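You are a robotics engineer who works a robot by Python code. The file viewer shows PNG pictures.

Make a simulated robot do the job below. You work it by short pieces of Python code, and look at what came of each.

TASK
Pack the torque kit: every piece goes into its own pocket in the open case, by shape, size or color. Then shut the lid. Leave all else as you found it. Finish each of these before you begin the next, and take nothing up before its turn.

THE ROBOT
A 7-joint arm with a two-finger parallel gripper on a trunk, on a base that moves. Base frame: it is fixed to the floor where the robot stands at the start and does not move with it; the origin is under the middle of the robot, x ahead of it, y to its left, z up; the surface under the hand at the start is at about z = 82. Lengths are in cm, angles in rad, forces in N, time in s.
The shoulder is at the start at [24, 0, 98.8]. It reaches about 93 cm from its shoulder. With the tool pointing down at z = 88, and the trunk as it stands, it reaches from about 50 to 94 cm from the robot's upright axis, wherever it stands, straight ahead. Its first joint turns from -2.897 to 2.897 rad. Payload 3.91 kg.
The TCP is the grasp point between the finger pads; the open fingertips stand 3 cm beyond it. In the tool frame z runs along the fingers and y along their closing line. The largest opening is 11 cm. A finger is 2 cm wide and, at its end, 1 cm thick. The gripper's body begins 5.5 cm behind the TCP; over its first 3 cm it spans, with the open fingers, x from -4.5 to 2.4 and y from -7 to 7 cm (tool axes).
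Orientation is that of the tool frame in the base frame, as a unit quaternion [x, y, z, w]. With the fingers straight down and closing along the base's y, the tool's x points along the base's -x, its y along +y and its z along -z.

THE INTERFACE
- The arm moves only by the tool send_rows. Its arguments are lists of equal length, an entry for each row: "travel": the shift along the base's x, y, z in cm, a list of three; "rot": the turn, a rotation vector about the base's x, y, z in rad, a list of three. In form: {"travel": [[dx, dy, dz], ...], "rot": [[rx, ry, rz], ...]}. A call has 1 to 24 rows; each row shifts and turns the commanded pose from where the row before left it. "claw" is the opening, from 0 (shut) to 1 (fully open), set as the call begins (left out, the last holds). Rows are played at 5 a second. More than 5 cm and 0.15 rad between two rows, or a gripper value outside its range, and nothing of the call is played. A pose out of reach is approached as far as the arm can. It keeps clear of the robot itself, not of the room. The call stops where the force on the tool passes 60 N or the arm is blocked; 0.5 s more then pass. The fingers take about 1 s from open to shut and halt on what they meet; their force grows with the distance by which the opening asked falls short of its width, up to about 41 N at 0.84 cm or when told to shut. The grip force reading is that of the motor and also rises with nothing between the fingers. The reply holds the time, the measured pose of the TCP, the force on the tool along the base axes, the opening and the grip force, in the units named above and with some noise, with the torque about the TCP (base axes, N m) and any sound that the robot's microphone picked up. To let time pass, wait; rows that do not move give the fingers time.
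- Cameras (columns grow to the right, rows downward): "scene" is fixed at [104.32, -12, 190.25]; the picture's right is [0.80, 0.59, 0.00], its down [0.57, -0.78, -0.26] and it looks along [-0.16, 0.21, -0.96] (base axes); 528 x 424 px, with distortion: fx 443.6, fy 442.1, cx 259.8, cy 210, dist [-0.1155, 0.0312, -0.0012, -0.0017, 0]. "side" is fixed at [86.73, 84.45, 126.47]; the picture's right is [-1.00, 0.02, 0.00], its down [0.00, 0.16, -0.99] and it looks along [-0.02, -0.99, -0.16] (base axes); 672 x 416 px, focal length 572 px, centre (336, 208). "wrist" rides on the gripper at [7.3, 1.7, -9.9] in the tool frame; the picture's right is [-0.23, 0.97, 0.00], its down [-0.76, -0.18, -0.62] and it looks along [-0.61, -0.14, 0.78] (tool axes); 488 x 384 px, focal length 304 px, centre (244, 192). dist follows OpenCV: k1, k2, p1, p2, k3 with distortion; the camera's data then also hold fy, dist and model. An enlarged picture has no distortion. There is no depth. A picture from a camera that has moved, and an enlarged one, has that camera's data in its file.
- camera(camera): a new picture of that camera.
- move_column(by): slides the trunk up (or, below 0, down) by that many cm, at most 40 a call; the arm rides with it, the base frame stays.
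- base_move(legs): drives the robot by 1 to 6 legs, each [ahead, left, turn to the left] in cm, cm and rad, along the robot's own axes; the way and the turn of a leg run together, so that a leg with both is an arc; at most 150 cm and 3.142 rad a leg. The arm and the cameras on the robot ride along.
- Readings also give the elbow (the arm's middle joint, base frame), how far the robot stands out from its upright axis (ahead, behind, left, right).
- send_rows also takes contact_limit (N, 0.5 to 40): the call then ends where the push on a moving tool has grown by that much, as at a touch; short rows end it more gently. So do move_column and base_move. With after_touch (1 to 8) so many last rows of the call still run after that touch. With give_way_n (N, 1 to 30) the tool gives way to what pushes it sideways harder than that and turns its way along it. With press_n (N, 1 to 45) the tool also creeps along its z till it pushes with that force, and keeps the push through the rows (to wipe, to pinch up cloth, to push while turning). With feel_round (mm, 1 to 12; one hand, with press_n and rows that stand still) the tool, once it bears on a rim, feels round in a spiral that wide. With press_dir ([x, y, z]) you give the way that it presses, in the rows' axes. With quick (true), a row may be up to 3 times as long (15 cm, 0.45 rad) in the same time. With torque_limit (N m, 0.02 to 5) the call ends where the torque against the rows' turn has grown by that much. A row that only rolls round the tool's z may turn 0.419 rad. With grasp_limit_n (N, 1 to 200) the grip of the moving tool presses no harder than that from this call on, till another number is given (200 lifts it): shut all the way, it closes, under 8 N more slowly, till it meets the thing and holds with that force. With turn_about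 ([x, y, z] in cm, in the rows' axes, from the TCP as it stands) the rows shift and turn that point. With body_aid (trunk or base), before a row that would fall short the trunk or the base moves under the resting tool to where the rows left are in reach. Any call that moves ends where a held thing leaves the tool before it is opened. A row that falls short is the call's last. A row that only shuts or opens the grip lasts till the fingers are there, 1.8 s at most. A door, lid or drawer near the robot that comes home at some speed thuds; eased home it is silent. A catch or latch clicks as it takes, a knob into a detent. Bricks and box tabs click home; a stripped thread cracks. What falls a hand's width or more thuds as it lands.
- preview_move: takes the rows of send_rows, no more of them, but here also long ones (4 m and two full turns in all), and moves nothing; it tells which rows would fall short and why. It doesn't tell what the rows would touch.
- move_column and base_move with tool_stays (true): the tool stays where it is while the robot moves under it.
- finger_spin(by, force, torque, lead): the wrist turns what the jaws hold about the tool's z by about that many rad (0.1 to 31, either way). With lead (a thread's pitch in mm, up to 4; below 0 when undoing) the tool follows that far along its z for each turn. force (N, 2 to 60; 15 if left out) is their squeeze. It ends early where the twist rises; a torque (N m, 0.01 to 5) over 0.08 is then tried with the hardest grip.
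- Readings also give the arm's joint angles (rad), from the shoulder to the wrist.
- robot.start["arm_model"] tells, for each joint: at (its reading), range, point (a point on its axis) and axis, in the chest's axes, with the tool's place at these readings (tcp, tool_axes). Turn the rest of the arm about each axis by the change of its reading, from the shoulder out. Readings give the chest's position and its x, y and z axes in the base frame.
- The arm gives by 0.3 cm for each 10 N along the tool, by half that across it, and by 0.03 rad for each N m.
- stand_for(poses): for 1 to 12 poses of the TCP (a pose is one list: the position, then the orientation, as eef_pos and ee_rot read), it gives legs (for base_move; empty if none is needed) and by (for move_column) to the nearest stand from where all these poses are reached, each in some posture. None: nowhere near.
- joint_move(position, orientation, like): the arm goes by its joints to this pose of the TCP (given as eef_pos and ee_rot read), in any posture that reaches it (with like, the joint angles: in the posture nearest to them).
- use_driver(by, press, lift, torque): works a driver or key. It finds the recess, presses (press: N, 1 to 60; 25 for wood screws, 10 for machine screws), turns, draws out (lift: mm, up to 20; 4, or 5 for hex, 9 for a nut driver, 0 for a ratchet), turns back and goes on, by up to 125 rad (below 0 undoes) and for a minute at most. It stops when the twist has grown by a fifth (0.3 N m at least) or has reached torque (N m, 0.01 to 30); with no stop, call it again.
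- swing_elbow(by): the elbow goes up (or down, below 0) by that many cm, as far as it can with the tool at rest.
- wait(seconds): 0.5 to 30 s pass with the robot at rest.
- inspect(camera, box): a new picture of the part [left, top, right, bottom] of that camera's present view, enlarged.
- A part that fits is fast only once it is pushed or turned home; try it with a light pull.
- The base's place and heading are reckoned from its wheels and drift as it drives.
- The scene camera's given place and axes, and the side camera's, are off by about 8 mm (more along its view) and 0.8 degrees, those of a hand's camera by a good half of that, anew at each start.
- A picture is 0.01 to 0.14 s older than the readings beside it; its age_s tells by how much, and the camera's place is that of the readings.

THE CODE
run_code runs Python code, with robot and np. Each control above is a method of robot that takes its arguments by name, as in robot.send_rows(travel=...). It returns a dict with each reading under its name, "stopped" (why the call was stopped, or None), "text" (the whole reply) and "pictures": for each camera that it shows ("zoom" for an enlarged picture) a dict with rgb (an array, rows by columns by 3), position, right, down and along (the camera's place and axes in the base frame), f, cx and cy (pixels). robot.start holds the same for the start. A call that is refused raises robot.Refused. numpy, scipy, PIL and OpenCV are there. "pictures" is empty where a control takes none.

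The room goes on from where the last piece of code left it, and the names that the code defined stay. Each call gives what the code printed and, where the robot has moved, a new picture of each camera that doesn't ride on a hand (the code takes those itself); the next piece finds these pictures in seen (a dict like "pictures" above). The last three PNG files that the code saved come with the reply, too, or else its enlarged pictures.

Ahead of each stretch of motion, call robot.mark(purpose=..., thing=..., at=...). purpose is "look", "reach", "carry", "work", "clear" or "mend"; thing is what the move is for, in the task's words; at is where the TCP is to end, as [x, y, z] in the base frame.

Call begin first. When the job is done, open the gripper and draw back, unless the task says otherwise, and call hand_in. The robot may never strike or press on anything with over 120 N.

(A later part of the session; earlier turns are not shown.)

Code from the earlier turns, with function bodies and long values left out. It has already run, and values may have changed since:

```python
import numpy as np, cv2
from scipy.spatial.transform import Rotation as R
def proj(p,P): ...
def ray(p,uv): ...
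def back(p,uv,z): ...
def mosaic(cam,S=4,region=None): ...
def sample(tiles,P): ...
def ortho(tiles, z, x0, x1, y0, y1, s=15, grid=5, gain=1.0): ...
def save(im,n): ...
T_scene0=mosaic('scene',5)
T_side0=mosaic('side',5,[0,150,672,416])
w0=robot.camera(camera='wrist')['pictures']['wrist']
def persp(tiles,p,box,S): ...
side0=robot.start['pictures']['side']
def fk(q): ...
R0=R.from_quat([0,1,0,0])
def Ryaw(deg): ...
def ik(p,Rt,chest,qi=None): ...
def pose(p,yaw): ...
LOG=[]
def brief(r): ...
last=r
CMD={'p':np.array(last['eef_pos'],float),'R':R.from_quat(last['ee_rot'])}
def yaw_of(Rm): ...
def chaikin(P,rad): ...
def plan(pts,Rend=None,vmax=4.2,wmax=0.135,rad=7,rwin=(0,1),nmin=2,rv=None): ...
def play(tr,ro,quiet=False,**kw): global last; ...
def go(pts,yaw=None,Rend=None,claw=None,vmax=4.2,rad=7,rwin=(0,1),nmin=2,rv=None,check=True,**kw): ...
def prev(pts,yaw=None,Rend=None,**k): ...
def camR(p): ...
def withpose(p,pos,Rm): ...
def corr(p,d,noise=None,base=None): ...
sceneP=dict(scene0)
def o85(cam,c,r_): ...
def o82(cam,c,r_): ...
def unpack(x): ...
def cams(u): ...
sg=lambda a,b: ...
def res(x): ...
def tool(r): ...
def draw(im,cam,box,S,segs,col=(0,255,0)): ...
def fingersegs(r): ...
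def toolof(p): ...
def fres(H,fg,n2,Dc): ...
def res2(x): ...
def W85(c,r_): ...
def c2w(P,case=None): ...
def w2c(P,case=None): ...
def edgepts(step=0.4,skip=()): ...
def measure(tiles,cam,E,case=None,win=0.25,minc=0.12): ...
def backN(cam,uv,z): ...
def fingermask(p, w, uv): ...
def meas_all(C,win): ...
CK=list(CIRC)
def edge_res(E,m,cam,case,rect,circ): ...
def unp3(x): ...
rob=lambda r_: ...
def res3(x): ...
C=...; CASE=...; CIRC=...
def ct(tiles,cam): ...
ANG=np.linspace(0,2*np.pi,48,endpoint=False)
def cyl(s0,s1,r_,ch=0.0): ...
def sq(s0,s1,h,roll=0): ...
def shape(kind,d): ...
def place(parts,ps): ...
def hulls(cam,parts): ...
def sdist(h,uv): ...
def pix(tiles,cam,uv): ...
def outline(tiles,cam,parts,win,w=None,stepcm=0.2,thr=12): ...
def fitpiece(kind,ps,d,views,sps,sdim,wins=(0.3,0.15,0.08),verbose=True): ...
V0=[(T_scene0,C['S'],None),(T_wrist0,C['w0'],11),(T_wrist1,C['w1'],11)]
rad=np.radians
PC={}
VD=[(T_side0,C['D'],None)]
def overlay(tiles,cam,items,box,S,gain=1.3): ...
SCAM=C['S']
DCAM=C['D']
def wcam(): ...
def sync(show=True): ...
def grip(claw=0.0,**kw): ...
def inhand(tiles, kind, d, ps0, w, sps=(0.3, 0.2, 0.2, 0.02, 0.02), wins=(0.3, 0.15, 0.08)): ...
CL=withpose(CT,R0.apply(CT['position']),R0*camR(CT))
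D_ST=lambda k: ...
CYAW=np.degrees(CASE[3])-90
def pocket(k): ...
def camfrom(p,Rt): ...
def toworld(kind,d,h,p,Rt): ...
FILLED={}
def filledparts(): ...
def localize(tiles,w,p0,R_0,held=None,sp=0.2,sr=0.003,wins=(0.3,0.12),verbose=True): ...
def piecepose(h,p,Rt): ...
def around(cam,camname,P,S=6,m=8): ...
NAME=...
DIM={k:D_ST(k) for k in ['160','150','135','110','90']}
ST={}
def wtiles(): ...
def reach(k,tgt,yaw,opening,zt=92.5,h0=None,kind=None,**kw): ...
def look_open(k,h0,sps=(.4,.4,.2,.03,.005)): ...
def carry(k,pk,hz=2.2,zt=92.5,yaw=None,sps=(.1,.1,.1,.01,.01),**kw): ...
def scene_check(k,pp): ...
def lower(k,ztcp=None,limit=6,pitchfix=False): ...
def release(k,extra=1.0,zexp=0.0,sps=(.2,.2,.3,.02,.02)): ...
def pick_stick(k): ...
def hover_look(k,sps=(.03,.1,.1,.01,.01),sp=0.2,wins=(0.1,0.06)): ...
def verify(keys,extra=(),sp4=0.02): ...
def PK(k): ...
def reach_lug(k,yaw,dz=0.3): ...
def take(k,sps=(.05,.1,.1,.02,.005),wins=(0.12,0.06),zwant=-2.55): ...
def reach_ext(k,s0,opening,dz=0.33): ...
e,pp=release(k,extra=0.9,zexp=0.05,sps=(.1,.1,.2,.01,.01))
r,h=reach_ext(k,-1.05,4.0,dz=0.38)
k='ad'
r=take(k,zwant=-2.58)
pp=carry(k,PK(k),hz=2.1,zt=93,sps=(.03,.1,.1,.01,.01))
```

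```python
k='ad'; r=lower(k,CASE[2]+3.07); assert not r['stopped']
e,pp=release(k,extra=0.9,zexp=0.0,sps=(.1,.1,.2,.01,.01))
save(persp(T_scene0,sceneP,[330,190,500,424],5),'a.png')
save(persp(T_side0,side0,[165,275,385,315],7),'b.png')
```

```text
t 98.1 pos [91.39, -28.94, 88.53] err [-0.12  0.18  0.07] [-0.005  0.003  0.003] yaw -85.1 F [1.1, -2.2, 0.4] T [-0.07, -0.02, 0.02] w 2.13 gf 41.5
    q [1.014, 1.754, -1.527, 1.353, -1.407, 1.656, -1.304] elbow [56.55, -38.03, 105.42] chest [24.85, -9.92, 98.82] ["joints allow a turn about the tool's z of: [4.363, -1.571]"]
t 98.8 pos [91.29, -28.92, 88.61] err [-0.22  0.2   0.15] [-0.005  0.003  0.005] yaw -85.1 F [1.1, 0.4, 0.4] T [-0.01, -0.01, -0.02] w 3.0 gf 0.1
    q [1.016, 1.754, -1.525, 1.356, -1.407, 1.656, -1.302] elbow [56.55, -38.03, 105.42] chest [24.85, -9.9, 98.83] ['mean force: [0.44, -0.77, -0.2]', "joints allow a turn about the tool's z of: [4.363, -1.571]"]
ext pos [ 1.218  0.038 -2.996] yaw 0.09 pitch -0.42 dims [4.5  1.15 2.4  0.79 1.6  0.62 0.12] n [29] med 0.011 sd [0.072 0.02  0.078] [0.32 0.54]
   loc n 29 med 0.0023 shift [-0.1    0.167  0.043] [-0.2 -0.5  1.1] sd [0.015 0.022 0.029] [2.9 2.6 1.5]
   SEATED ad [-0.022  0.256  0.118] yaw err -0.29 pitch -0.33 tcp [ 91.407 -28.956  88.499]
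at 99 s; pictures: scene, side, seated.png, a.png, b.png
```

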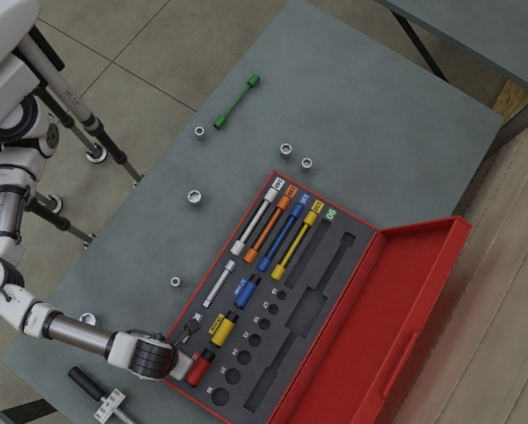

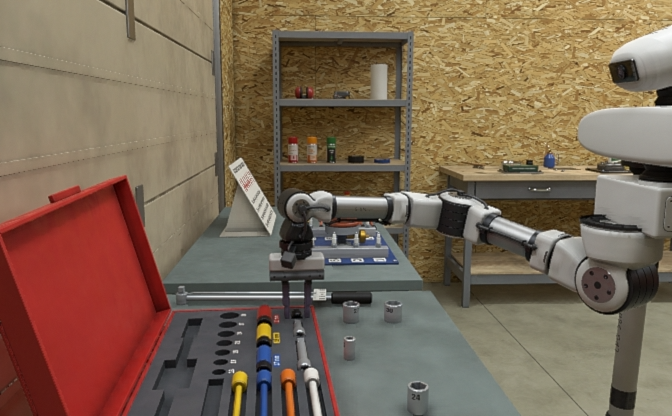

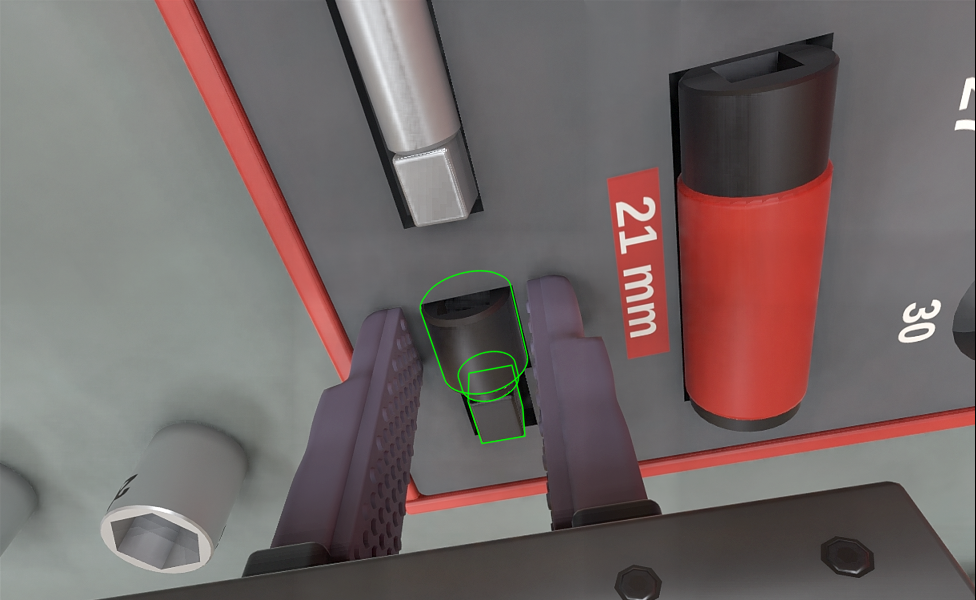

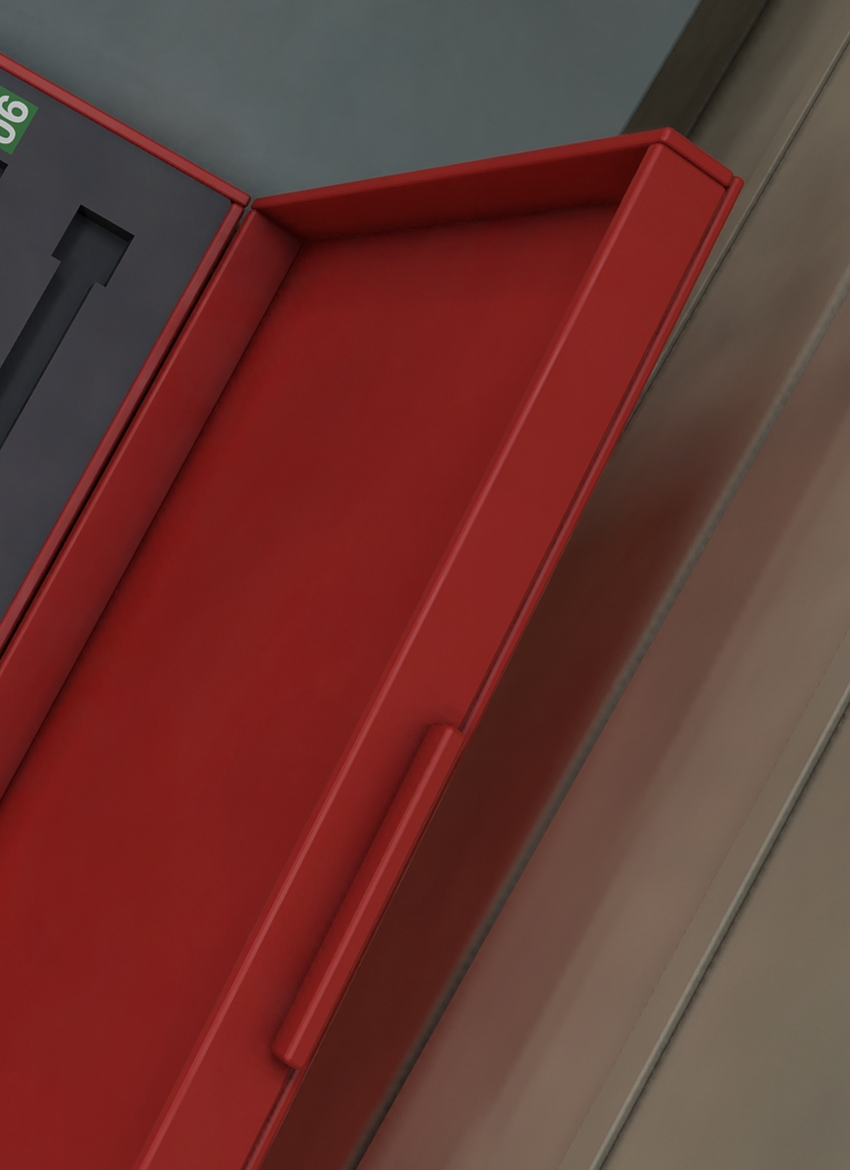

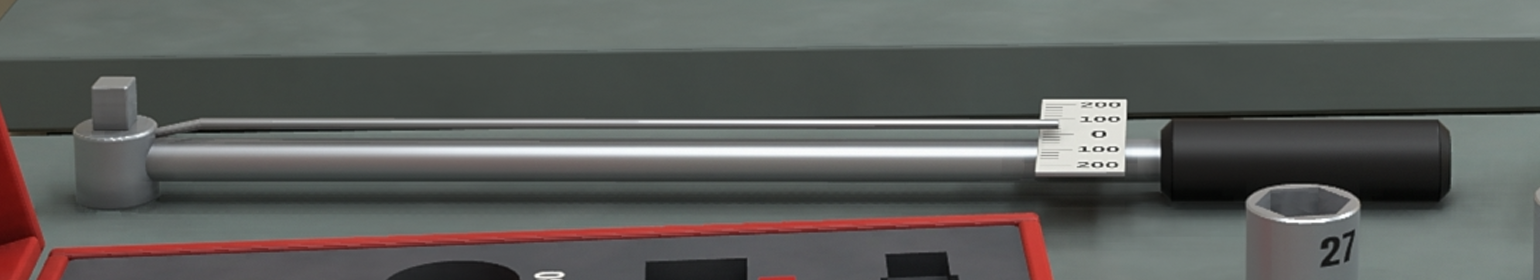

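```python
def tri(*rs):
    A=np.zeros((3,3)); b=np.zeros(3)
    for c,uv in rs:
        d=ray(c,uv); M_=np.eye(3)-np.outer(d,d); A+=M_; b+=M_@c['position']
    P=np.linalg.solve(A,b); return P,[round(float(np.linalg.norm(np.cross(P-c['position'],ray(c,uv)))),2) for c,uv in rs]
sa=lambda u,v:np.array([330+u/5,190+v/5]); sl=lambda u,v:np.array([u/4,150+v/4]); sw=lambda u,v:np.array([165+u/7,275+v/7])
def onY(c,uv,Y):
    d=ray(c,uv); a=w2c(c['position']); b=w2c(c['position']+d)-a; return a+b*(Y-a[1])/b[1]
print('case corners',w2c(W85(119,686)),w2c(W85(1257,587)),w2c(W85(69,86)))
for n,a,b in [('bar tip +y lower',sa(447,727),sl(206,181)),('bar tip +y upper',sa(462,733),sl(192,185)),('bar tip -y lower',sa(283,1062),sl(316,141)),('bar root +y lower',sa(430,724),sl(217,207)),('bar root -y lower',sa(272,1055),sl(323,165))]:
    P,e=tri((SCAM,a),(DCAM,b)); print(n,P,w2c(P),e)
Yl=w2c(W85(69,86))[1]; Yr=w2c(W85(1257,587))[1]
print('lid +y rim corner',onY(SCAM,sa(667,128),Yl),'outer',onY(SCAM,sa(744,181),Yl),'hinge',onY(SCAM,sa(252,200),Yl))
print('lid -y rim corner',onY(DCAM,sl(503,99),Yr),'hinge',onY(DCAM,sl(685,637),Yr))
# wrench
for n,(c,r_) in {'handle end':(1258,604),'handle top':(1264,325),'beam':(1265,60)}.items(): print(n,back(SCAM,proj(SCAM,np.array([96-r_/27,-1-c/27,83.1])),83.45))
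for n,uv in {'head top':sw(116,129),'head left':sw(75,165),'head right':sw(157,165),'handle end':sw(1451,160),'handle start':sw(1161,160),'beam top':sw(600,141),'beam bot':sw(600,182),'pointer':sw(600,124),'sq top':sw(115,80)}.items():
    d=ray(DCAM,uv); print(n,DCAM['position']+d*(-47.4-DCAM['position'][1])/d[1])
```

```text
case corners [-1.739 23.922  0.098] [ -1.765 -33.24    0.098] [28.365 23.809  0.098]
bar tip +y lower [125.415   2.154 115.506] [38.821  1.243 30.12 ] [0.1, 0.1]
bar tip +y upper [125.904   2.291 115.39 ] [39.32   1.336 30.004] [0.06, 0.06]
bar tip -y lower [126.446  -9.744 115.536] [ 38.787 -10.7    30.15 ] [0.01, 0.01]
bar root +y lower [125.156   2.08  114.549] [38.556  1.192 29.163] [0.08, 0.08]
bar root -y lower [126.291  -9.754 114.546] [ 38.631 -10.697  29.16 ] [0.04, 0.04]
lid +y rim corner [36.494 23.809 29.704] outer [39.85  23.809 28.945] hinge [28.661 23.809  0.166]
lid -y rim corner [ 36.645 -33.24   29.547] hinge [ 28.799 -33.24    0.502]
handle end [ 73.728 -47.481  83.45 ]
handle top [ 84.028 -47.702  83.45 ]
beam [ 93.811 -47.739  83.45 ]
head top [119.732 -47.4    84.838]
head left [121.178 -47.4    83.566]
head right [118.389 -47.4    83.548]
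handle end [ 73.923 -47.4    83.434]
handle start [ 83.961 -47.4    83.5  ]
beam top [103.243 -47.4    84.305]
beam bot [103.274 -47.4    82.839]
pointer [103.23  -47.4    84.912]
sq top [119.696 -47.4    86.576]
at 99 s; pictures: none, as the robot has not moved
```

```python
for uv in [(250,178),(100,212)]: print('foot',back(C['w0'],np.array(uv)/3,1))
print('table edge',back(SCAM,o82(sceneP,1092,797),82),back(SCAM,o82(sceneP,0,825),82))
Ts=mosaic('scene',3,[0,0,240,330]); save(persp(ct(Ts,sceneP),sceneP,[-20,-20,240,330],3),'a.png')
def Rlid(phi,side=1):
    # fingers tilted forward by phi, closing in the lid's plane of motion
    return R.from_euler('z',CASE[3])*R.from_euler('y',-phi,degrees=True)*Ryaw(-90 if side>0 else 90)
for base in [(14,-4),(12,-4),(14,-6)]:
  for dz in [0,8,16]:
    ch=np.array([24.85+base[0],-9.9+base[1],98.8+dz]); out=[]; q=np.array(last['joint angles'])
    for th,phi in [(105,35),(105,40),(80,38),(50,40),(20,42),(2,42),(2,48)]:
        t=rad(th); tip=c2w([28.6-30.4*np.cos(t)+1.5*np.sin(t),-3,0.1+30.4*np.sin(t)+1.5*np.cos(t)]); Rt=Rlid(phi); p=tip-Rt.apply([0,0,1.5])
        q,e=ik(p,Rt,ch,q); out.append('%.1f/%.2f/%.2f'%(e,q[3],q[5]))
    print(base,dz,out)
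```

```text
foot [ 63.687 -53.315   1.   ]
foot [ 63.007 -75.22    1.   ]
table edge [ 57.836 -57.477  82.   ] [55.22  34.351 82.   ]
(14, -4) 0 ['0.2/0.20/1.45', '0.0/0.62/1.38', '0.0/1.34/1.50', '0.0/2.00/1.54', '0.0/2.51/1.50', '3.0/2.57/2.01', '4.7/2.57/2.01']
(14, -4) 8 ['0.0/0.78/1.34', '0.0/0.93/1.25', '0.0/1.53/1.34', '0.0/2.15/1.35', '0.9/2.57/2.01', '3.7/2.57/2.01', '5.1/2.57/1.93']
(14, -4) 16 ['0.0/0.99/1.25', '0.0/1.11/1.17', '0.0/1.67/1.28', '0.0/2.26/1.32', '1.8/2.57/2.01', '1.9/2.57/1.67', '2.6/2.57/1.45']
(12, -4) 0 ['1.7/0.20/1.41', '0.1/0.20/1.35', '0.0/1.25/1.51', '0.0/1.94/1.55', '0.0/2.45/1.51', '1.5/2.57/2.01', '3.1/2.57/2.01']
(12, -4) 8 ['0.0/0.56/1.33', '0.0/0.78/1.23', '0.0/1.45/1.31', '0.0/2.09/1.31', '0.0/2.54/1.32', '2.0/2.57/2.01', '3.3/2.57/1.89']
(12, -4) 16 ['0.0/0.84/1.23', '0.0/0.98/1.15', '0.0/1.59/1.25', '0.0/2.20/1.28', '0.1/2.57/1.43', '0.2/2.57/1.53', '1.0/2.57/1.45']
(14, -6) 0 ['0.5/0.20/1.45', '0.0/0.57/1.38', '0.0/1.32/1.53', '0.0/1.98/1.57', '0.0/2.49/1.55', '2.5/2.57/2.01', '4.1/2.57/2.01']
(14, -6) 8 ['0.0/0.74/1.34', '0.0/0.91/1.25', '0.0/1.52/1.34', '0.0/2.14/1.36', '0.4/2.57/2.01', '3.1/2.57/2.01', '4.4/2.57/1.95']
(14, -6) 16 ['0.0/0.96/1.25', '0.0/1.08/1.17', '0.0/1.65/1.29', '0.0/2.24/1.33', '1.2/2.57/2.01', '1.3/2.57/1.71', '2.0/2.57/1.54']
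at 99 s; pictures: a.png
```

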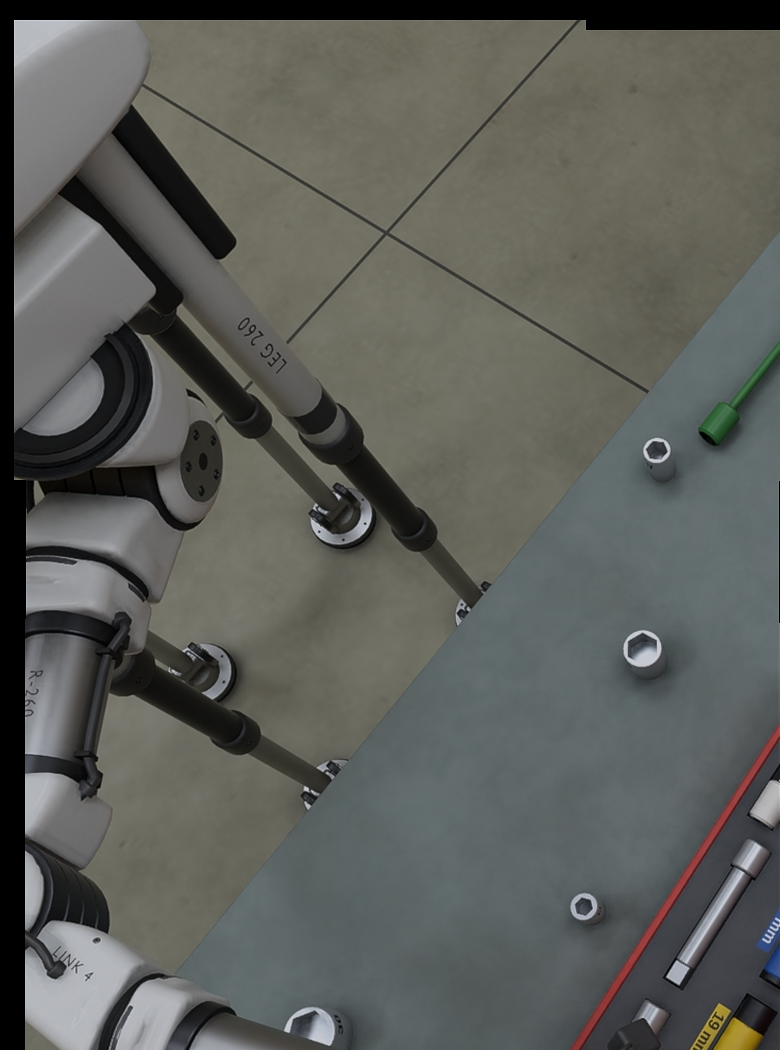

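```python
for base in [(9,-4),(10,-5),(11,-4)]:
 for Yg in [-3,6]:
  for dz in [6,14]:
    ch=np.array([24.85+base[0],-9.9+base[1],98.8+dz]); out=[]; q=np.array(last['joint angles'])
    for th,phi in [(105,40),(105,45),(80,42),(50,42),(20,42),(2,42),(2,48)]:
        t=rad(th); tip=c2w([28.6-30.4*np.cos(t)+1.5*np.sin(t),Yg,0.1+30.4*np.sin(t)+1.5*np.cos(t)]); Rt=Rlid(phi); p=tip-Rt.apply([0,0,1.0])
        q,e=ik(p,Rt,ch,q); out.append('%.1f/%.2f/%.2f'%(e,q[3],q[5]))
    print(base,Yg,dz,out)
```

```text
(9, -4) -3 6 ['0.5/0.20/1.24', '0.0/0.55/1.16', '0.0/1.35/1.29', '0.0/1.99/1.32', '0.0/2.44/1.32', '0.0/2.54/1.33', '0.5/2.57/1.82']
(9, -4) -3 14 ['0.0/0.65/1.14', '0.0/0.82/1.05', '0.0/1.49/1.17', '0.0/2.10/1.22', '0.0/2.47/1.28', '0.0/2.50/1.31', '0.0/2.53/1.35']
(9, -4) 6 6 ['1.4/0.20/1.23', '0.0/0.24/1.17', '0.0/1.28/1.34', '0.0/1.93/1.40', '0.0/2.36/1.43', '0.0/2.46/1.45', '0.0/2.50/1.49']
(9, -4) 6 14 ['0.0/0.48/1.16', '0.0/0.71/1.07', '0.0/1.43/1.20', '0.0/2.03/1.27', '0.0/2.39/1.36', '0.0/2.42/1.41', '0.0/2.45/1.48']
(10, -5) -3 6 ['0.0/0.33/1.24', '0.0/0.66/1.14', '0.0/1.38/1.23', '0.0/2.02/1.25', '0.0/2.46/1.25', '0.0/2.56/1.30', '1.2/2.57/1.92']
(10, -5) -3 14 ['0.0/0.74/1.15', '0.0/0.89/1.07', '0.0/1.53/1.19', '0.0/2.12/1.25', '0.0/2.49/1.32', '0.0/2.52/1.35', '0.0/2.55/1.39']
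(10, -5) 6 6 ['0.9/0.20/1.25', '0.0/0.46/1.19', '0.0/1.31/1.36', '0.0/1.94/1.42', '0.0/2.37/1.45', '0.0/2.47/1.47', '0.0/2.50/1.52']
(10, -5) 6 14 ['0.0/0.59/1.17', '0.0/0.77/1.09', '0.0/1.46/1.23', '0.0/2.05/1.30', '0.0/2.40/1.40', '0.0/2.43/1.44', '0.0/2.45/1.51']
(11, -4) -3 6 ['0.0/0.57/1.25', '0.0/0.77/1.15', '0.0/1.43/1.26', '0.0/2.05/1.28', '0.0/2.49/1.28', '0.9/2.57/2.01', '2.3/2.57/1.94']
(11, -4) -3 14 ['0.0/0.84/1.16', '0.0/0.98/1.08', '0.0/1.58/1.21', '0.0/2.16/1.26', '0.0/2.53/1.33', '0.0/2.55/1.36', '0.5/2.57/1.54']
(11, -4) 6 6 ['0.0/0.30/1.26', '0.0/0.64/1.17', '0.0/1.36/1.28', '0.0/1.99/1.31', '0.0/2.41/1.33', '0.0/2.51/1.39', '0.0/2.55/1.45']
(11, -4) 6 14 ['0.0/0.73/1.18', '0.0/0.88/1.11', '0.0/1.51/1.25', '0.0/2.09/1.33', '0.0/2.45/1.42', '0.0/2.47/1.47', '0.0/2.49/1.54']
at 99 s; pictures: none, as the robot has not moved
```

```python
for k in CK:
    DIM[k]=np.array([4.0,CIRC[k][2]-0.03,0.1])
    ps,_=fitpiece('sock',np.r_[PC[k][1][:2],85.98,0,np.pi/2],DIM[k],V0+VD,[.2,.2,.02,0,0],0,wins=(0.15,0.08)); PC[k]=('sock',ps,DIM[k])
k='13'; ps=PC[k][1]; p=CMD['p']; hov=np.array([ps[0],ps[1],92.5])
robot.mark(purpose='reach',thing=NAME[k],at=[float(ps[0]),float(ps[1]),87.2])
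r=go([[p[0],p[1],93.5],hov],CYAW,claw=3.9/11,rad=4.5)
assert not r['stopped']
r=robot.base_move(legs=[[10,-5,0]],tool_stays=True); last=r; print(r['text'])
Tw=wtiles(); save(persp(ct(Tw,w0),w0,[0,0,488,300],2),'a.png')
pL,RL=localize(Tw,3.9,CMD['p'],CMD['R'],sp=0.5,sr=0.008,wins=(0.5,0.25,0.1)); print(pL,yaw_of(RL))
FILLED['ad']=('ext',np.r_[PK('ad')+[0,0,0.0],np.radians(CYAW),0],DIM['ad']); verify(['ad','eS'])
```

```text
sock pos [ 81.126 -15.963  85.971] yaw 0.00 pitch 90.00 dims [4.    1.106 0.1  ] n [37, 0, 51, 57] med 0.017 sd [0.004 0.006 0.008] [0. 0.]
sock pos [61.333 17.996 85.97 ] yaw 0.00 pitch 90.00 dims [4.    1.227 0.1  ] n [48, 46, 0, 0] med 0.016 sd [0.005 0.006 0.011] [0. 0.]
sock pos [88.87  27.276 85.982] yaw 0.00 pitch 90.00 dims [4.    1.347 0.1  ] n [45, 56, 2, 0] med 0.014 sd [0.007 0.005 0.01 ] [0. 0.]
sock pos [82.33  27.311 85.966] yaw 0.00 pitch 90.00 dims [4.    1.467 0.1  ] n [47, 32, 64, 0] med 0.019 sd [0.006 0.006 0.01 ] [0. 0.]
sock pos [71.527  3.327 85.971] yaw 0.00 pitch 90.00 dims [4.    1.636 0.1  ] n [52, 62, 55, 63] med 0.021 sd [0.004 0.005 0.008] [0. 0.]
sock pos [ 79.72  -35.513  86.017] yaw 0.00 pitch 90.00 dims [4.    1.805 0.1  ] n [53, 89, 81, 71] med 0.016 sd [0.003 0.005 0.005] [0. 0.]
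sock pos [ 70.363 -35.883  85.985] yaw 0.00 pitch 90.00 dims [4.    2.005 0.1  ] n [62, 51, 62, 76] med 0.020 sd [0.003 0.006 0.006] [0. 0.]
t 100.8 pos [81.35, -15.99, 92.55] err [ 0.22 -0.03  0.05] [-0.003 -0.    -0.   ] yaw -84.9 F [-0.8, 0.7, -0.3] T [0.02, -0.01, 0.0] w 3.93 gf 0.0
    q [1.101, 1.841, -1.398, 1.854, -1.262, 1.658, -0.869] elbow [53.75, -39.06, 108.99] chest [24.85, -9.91, 98.82] ["joints allow a turn about the tool's z of: [4.014, -2.094]"]
time: 103.8
eef_pos: [81.1, -15.89, 92.59]
ee_rot: [0.672, 0.74, -0.001, 0.0]
force: [-0.2, 0.4, 0.8]
ft_torque: [-0.02, 0.02, -0.01]
gripper_width: 3.93
gripper_force: 0.1
joint angles: [1.201, 1.868, -1.293, 2.199, -1.171, 1.614, -0.614]
elbow: [60.54, -45.28, 110.04]
trunk travel left (down, up): [-50.3, 18.0]
robot x, y, heading: [20.84, -15.32, 0.003]
stands out: [66.1, 34.0, 34.0, 37.6]
chest position: [34.92, -14.88, 98.73]
chest axes: [[1.0, 0.0052, 0.0001], [-0.0052, 1.0, 0.0], [-0.0001, 0.0, 1.0]]
   loc n 22 med 0.0036 shift [-0.025  0.039  0.036] [-1.2 -0.4  3.8] sd [0.033 0.077 0.17 ] [7.3 7.5 2.7]
[ 81.102 -15.924  92.536] -84.66775807519365
ad [-0.058 -0.012 -0.051] yaw -0.22 pitch -0.51
eS [ 0.04  -0.009 -0.011] yaw 0.23 pitch -1.25
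at 104 s; pictures: scene, side, a.png, vside.png, vscene.png
```

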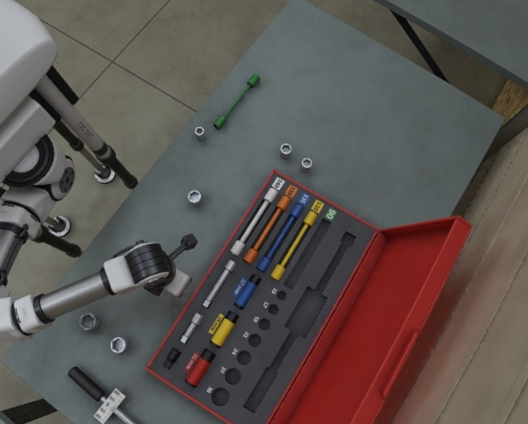

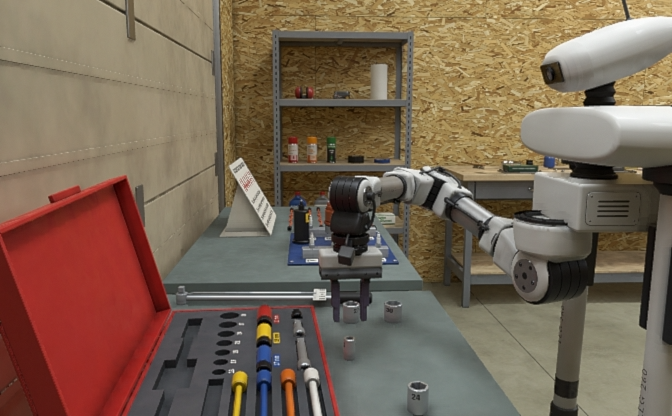

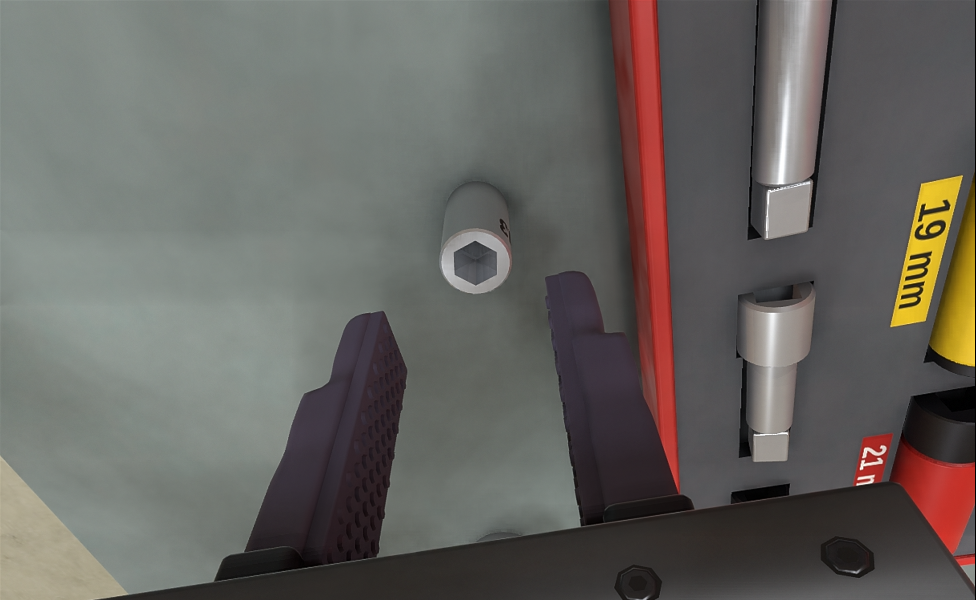

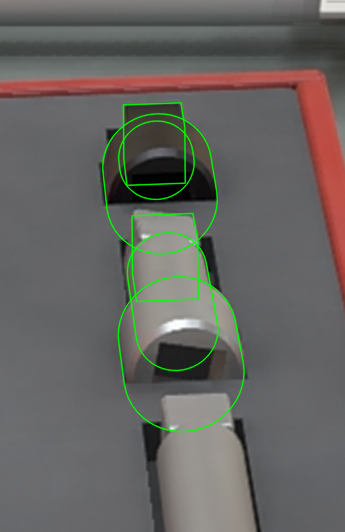

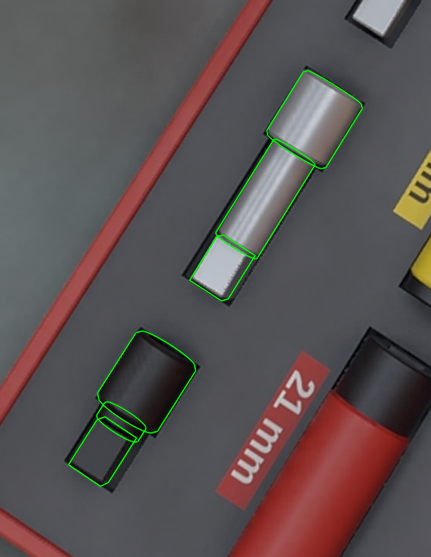

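```python
k='13'
h=inhand(Tw,'sock',DIM[k],[0,0,85.98-92.54,0,np.pi/2],3.9,sps=(.4,.4,.08,0,0),wins=(0.3,0.15,0.08))
print('tool from socket',PC[k][1][:3]-RL.apply(R0.inv().apply(h[:3])))
CMD['p']=PC[k][1][:3]-RL.apply(R0.inv().apply(h[:3])); CMD['R']=R.from_euler('z',0.003)*CMD['R']
def sock_target(k): return np.r_[PC[k][1][:2],87.25]
tgt=sock_target(k); robot.mark(purpose='reach',thing=NAME[k],at=tgt.tolist())
r=go([tgt],CYAW,vmax=2.5)
def look_sock(k): return look_open(k,[0,0,-1.27,0,np.pi/2],sps=(.4,.4,.1,0,0.003))
h=look_sock(k)
# depth of the round pockets, from the wrist picture taken at the yellow lug socket
```

```text
sock pos [ 0.039  0.005 -6.641] yaw 0.00 pitch 90.00 dims [4.    1.106 0.1  ] n [50] med 0.012 sd [0.023 0.009 0.049] [0. 0.]
tool from socket [ 81.115 -15.916  92.613]
t 105.0 pos [81.06, -16.19, 87.14] err [-0.07 -0.23 -0.11] [-0.002  0.001  0.007] yaw -84.5 F [-0.3, -0.5, 0.3] T [-0.03, 0.01, 0.01] w 3.93 gf 0.0
    q [1.201, 1.81, -1.412, 2.255, -1.286, 1.543, -0.593] elbow [61.04, -46.1, 107.88] chest [34.94, -14.89, 98.73] ["joints allow a turn about the tool's z of: [2.094, -2.443]"]
sock pos [-0.064  0.15  -1.245] yaw 0.00 pitch 89.94 dims [4.    1.106 0.1  ] n [52] med 0.009 sd [0.031 0.01  0.041] [0.   0.17]
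at 105 s; pictures: scene, side, open.png
```

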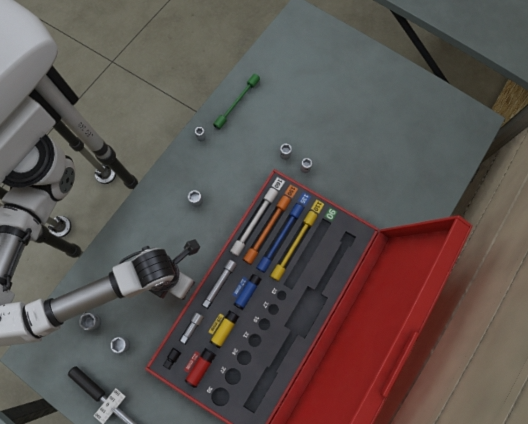

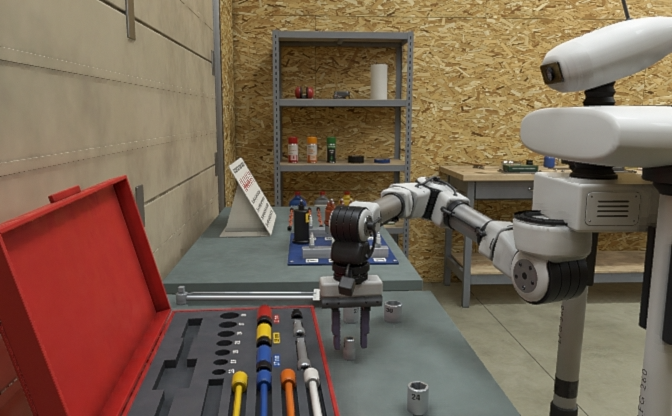

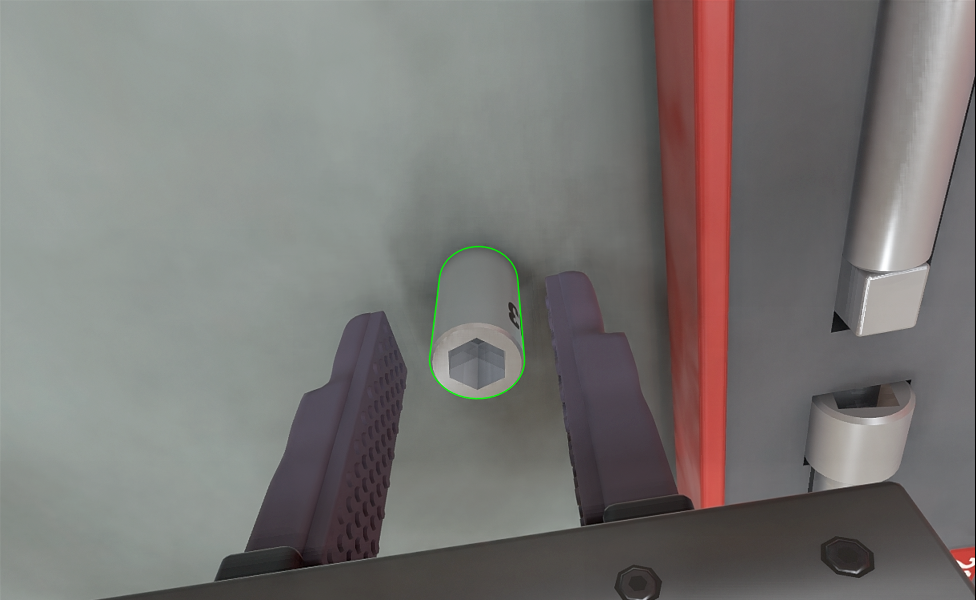

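```python
def take_sock(k):
    h=ST['h'].copy(); d=CMD['R'].apply(R0.inv().apply([0,h[1],0])) if abs(h[1])>0.12 else np.zeros(3)
    robot.mark(purpose='reach',thing=NAME[k],at=(CMD['p']+d).tolist())
    r=play([d,[0,0,0],[0,0,0],[0,0,0]],np.zeros((4,3)),claw=0.0) if d.any() else grip(0)
    h[1]=0; Tw=wtiles(); ST['h']=inhand(Tw,'sock',DIM[k],h,r['gripper_width'],sps=(.15,.03,.05,0,0.01),wins=(0.2,0.1,0.06)); return r
def carry_sock(k,gap=0.6,via=None):
    h=ST['h']; pk=PK(k); off=Ryaw(CYAW).apply(R0.inv().apply(h[:3])); hov=pk+[0,0,4+gap]-off; p=CMD['p']
    robot.mark(purpose='carry',thing=NAME[k],at=[float(hov[0]),float(hov[1]),float(hov[2]-gap-1.5)])
    r=go([[p[0],p[1],96.5],[hov[0],hov[1],97],hov],CYAW,rad=4,rwin=(0.15,0.85)); ST['pk']=pk
    return sock_look(k)
def sock_look(k,sp=0.25,wins=(0.35,0.12)):
    pk=ST['pk']; w=last['gripper_width']
    Tw=wtiles(); h=inhand(Tw,'sock',DIM[k],ST['h'],w,sps=(.05,.03,.04,0,0.01),wins=(0.1,0.06)); ST['h']=h
    pL,RL=localize(Tw,w,CMD['p'],CMD['R'],('sock',DIM[k],h),sp=sp,sr=0.005,wins=wins); CMD['p']=pL.copy(); CMD['R']=RL
    ax=RL.apply(R0.inv().apply(R.from_euler('ZY',[h[3],-h[4]]).apply([1,0,0]))); top=pL+RL.apply(R0.inv().apply(h[:3])); bot=top-4*ax
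    ST['bot']=bot; ST['ax']=ax; ST['Tw']=Tw
    print('   bottom - hole',w2c(bot)-w2c(pk),'axis',ax,'tcp',pL)
    im=overlay(Tw,CL,[('sock',h,DIM[k])],[0,0,488,300],2.5); cam=camfrom(pL,RL)
    for kk in CK:
        for dz,col in [(0,(255,255,0)),(-1.5,(255,0,255))]:
            P=c2w(np.stack([CIRC[kk][0]+CIRC[kk][2]*np.cos(ANG),CIRC[kk][1]+CIRC[kk][2]*np.sin(ANG),np.full(48,dz)],1))
            if ((P-cam['position'])@cam['along']).min()>2: cv2.polylines(im,[((proj(cam,P)*2.5-0.5)*16).round().astype(np.int32)],True,col,1,cv2.LINE_AA,4)
    save(im,'hover.png'); return bot
r=take_sock(k); assert 1.9<r['gripper_width']<2.4
bot=carry_sock(k)
```

```text
t 105.8 pos [81.38, -16.0, 87.23] err [ 0.1  -0.05 -0.02] [-0.002  0.001  0.007] yaw -84.5 F [-0.3, 0.3, -1.3] T [-0.01, -0.01, 0.0] w 2.07 gf 41.0
    q [1.196, 1.81, -1.414, 2.248, -1.288, 1.543, -0.595] elbow [61.08, -45.63, 108.13] chest [34.94, -14.88, 98.72] ['mean force: [-0.07, -0.01, -0.06]', "joints allow a turn about the tool's z of: [2.094, -2.443]"]
sock pos [-0.046 -0.    -1.232] yaw 0.00 pitch 89.67 dims [4.    1.106 0.1  ] n [25] med 0.008 sd [0.037 0.012 0.04 ] [0.   0.42]
t 108.7 pos [103.12, -3.75, 91.07] err [-0.14 -0.2  -0.15] [-0.002  0.001  0.007] yaw -84.5 F [-0.5, 0.3, -0.5] T [0.02, 0.06, 0.01] w 2.07 gf 40.8
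    q [0.504, 1.843, -1.569, 1.342, -1.306, 1.637, -0.817] elbow [76.78, -28.46, 108.58] chest [34.94, -14.88, 98.73] ["joints allow a turn about the tool's z of: [3.84, -2.094]"]
sock pos [-0.046  0.002 -1.223] yaw 0.00 pitch 89.38 dims [4.    1.106 0.1  ] n [26] med 0.005 sd [0.028 0.011 0.03 ] [0.   0.35]
   loc n 61 med 0.0025 shift [-0.063 -0.19  -0.053] [-3.   0.5  3.5] sd [0.014 0.012 0.012] [1.7 1.8 0.8]
   bottom - hole [-0.082 -0.155  0.555] axis [ 0.001 -0.008  1.   ] tcp [103.195  -3.735  91.164]
at 109 s; pictures: scene, side, hover.png
```

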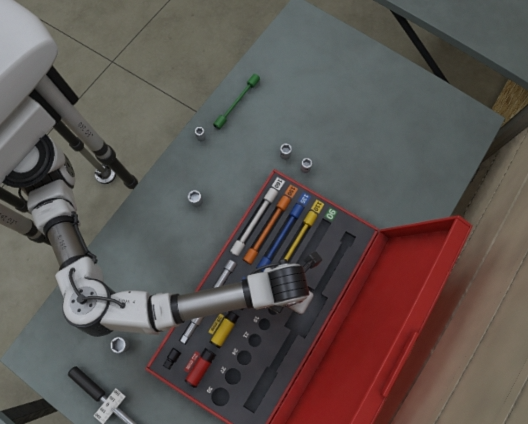

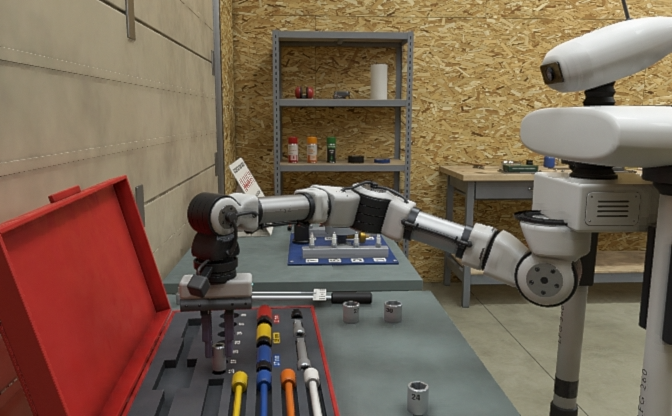

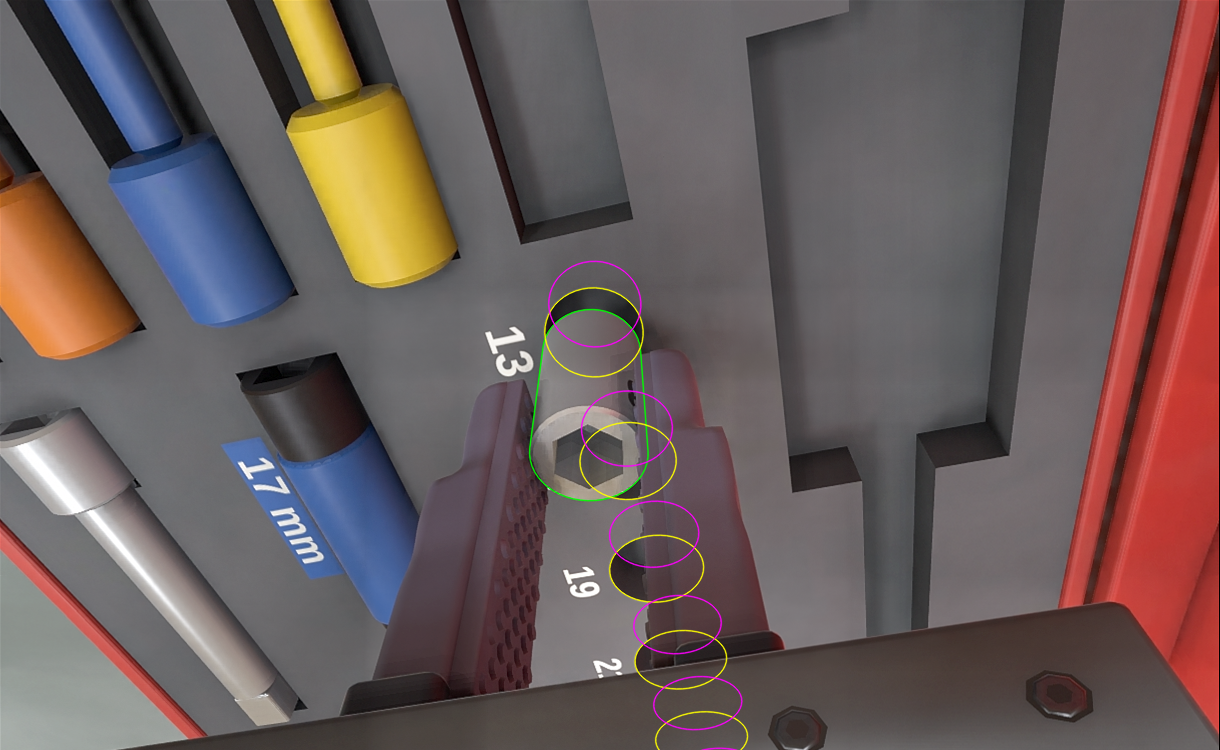

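```python
def insert(k,depth=1.75,limit=4):
    pk=ST['pk']; bot=ST['bot']; dl=pk-bot; assert np.linalg.norm(dl[:2])<0.6
    gap=-dl[2]; robot.mark(purpose='carry',thing=NAME[k],at=(CMD['p']+dl-[0,0,1.5]).tolist())
    g1=max(0,gap-0.35)
    tr=[[dl[0],dl[1],-g1],[0,0,-(gap-g1)*0.6],[0,0,-(gap-g1)*0.4-0.15]]+[[0,0,-0.35]]*3+[[0,0,-(depth-1.2)/3]]*3
    p0=CMD['p'].copy(); R_=CMD['R']; m0=np.array(last['eef_pos'])
    r=robot.send_rows(travel=np.array(tr,float).tolist(),rot=np.zeros((len(tr),3)).tolist(),contact_limit=limit)
    global_last(r); print('t',r['time'],'pos',r['eef_pos'],'F',r['force'],'T',r['ft_torque'],'stopped:',r['stopped'])
    CMD['p']=np.r_[p0[:2]+dl[:2],p0[2]+r['eef_pos'][2]-m0[2]]
    return sock_look(k,sp=0.15)
def global_last(r):
    global last
    last=r; LOG.append({k:v for k,v in r.items() if k!='pictures'})
bot=insert('13')
```

```text
t 110.2 pos [103.39, -3.52, 90.51] F [-0.2, -0.6, -0.4] T [-0.09, 0.02, -0.02] stopped: stopped in row 5: the force on the tool changed by as much as was asked; the commanded pose now lies on the row's line, as far along as the tool got
sock pos [-0.038 -0.003 -1.225] yaw 0.00 pitch 89.48 dims [4.    1.106 0.1  ] n [23] med 0.003 sd [0.028 0.012 0.031] [0.   0.35]
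   loc n 53 med 0.0027 shift [ 0.051  0.079 -0.096] [-1.   0.3  0.2] sd [0.013 0.011 0.012] [1.7 1.9 0.8]
   bottom - hole [ 0.05   0.054 -0.102] axis [ 0.002 -0.005  1.   ] tcp [103.313  -3.494  90.509]
at 110 s; pictures: scene, side, hover.png
```

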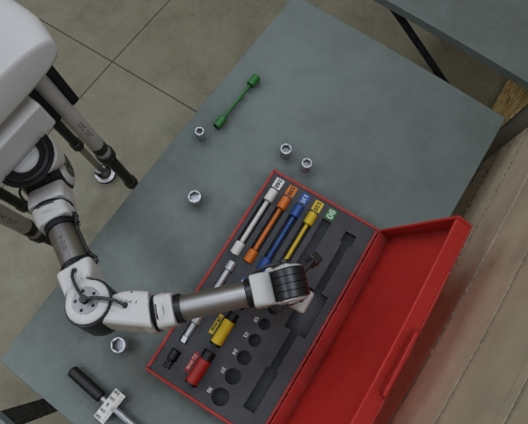

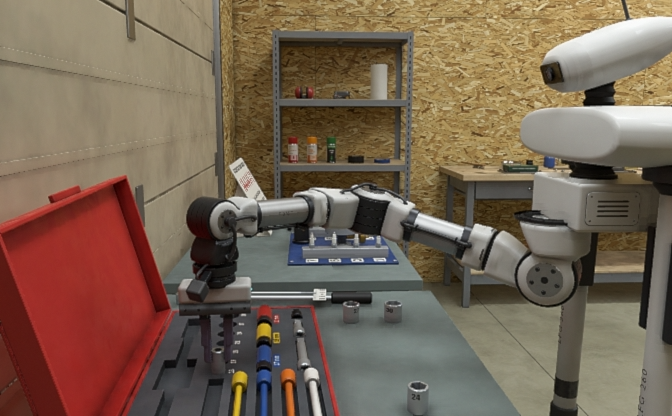

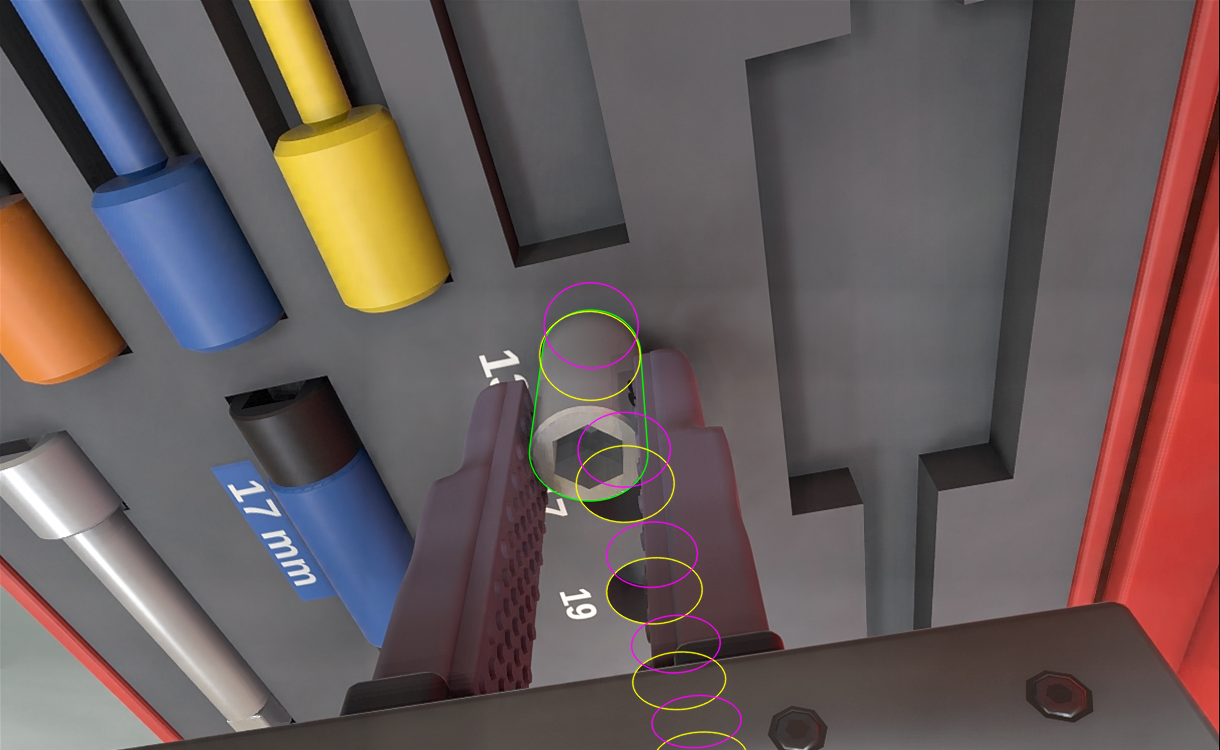

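```python
def insert2(k,depth=1.75,limit=10,**kw):
    pk=ST['pk']; bot=ST['bot']; dl=pk-bot; rest=depth-dl[2]
    robot.mark(purpose='carry',thing=NAME[k],at=(CMD['p']+dl-[0,0,1.5]).tolist())
    n=int(np.ceil(rest/0.28)); tr=[[dl[0],dl[1],0]]+[[0,0,-rest/n]]*n
    p0=CMD['p'].copy(); m0=np.array(last['eef_pos'])
    r=robot.send_rows(travel=np.array(tr,float).tolist(),rot=np.zeros((len(tr),3)).tolist(),contact_limit=limit,**kw)
    global_last(r); print('t',r['time'],'pos',r['eef_pos'],'F',r['force'],'T',r['ft_torque'],'stopped:',r['stopped'])
    CMD['p']=np.r_[p0[:2]+dl[:2],p0[2]+r['eef_pos'][2]-m0[2]]
    return sock_look(k,sp=0.15)
bot=insert2('13')
```

```text
t 112.0 pos [103.34, -3.41, 89.01] F [-0.5, -0.7, 0.3] T [0.01, 0.0, -0.01] stopped: None
sock pos [-0.036  0.003 -1.228] yaw 0.00 pitch 89.52 dims [4.    1.106 0.1  ] n [10] med 0.002 sd [0.029 0.019 0.033] [0.   0.55]
   loc n 50 med 0.0024 shift [0.045 0.017 0.009] [ 0.7  0.  -0.3] sd [0.011 0.01  0.012] [1.9 1.8 0.9]
   bottom - hole [ 0.052  0.012 -1.596] axis [ 0.002 -0.005  1.   ] tcp [103.313  -3.535  89.018]
at 112 s; pictures: scene, side, hover.png
```

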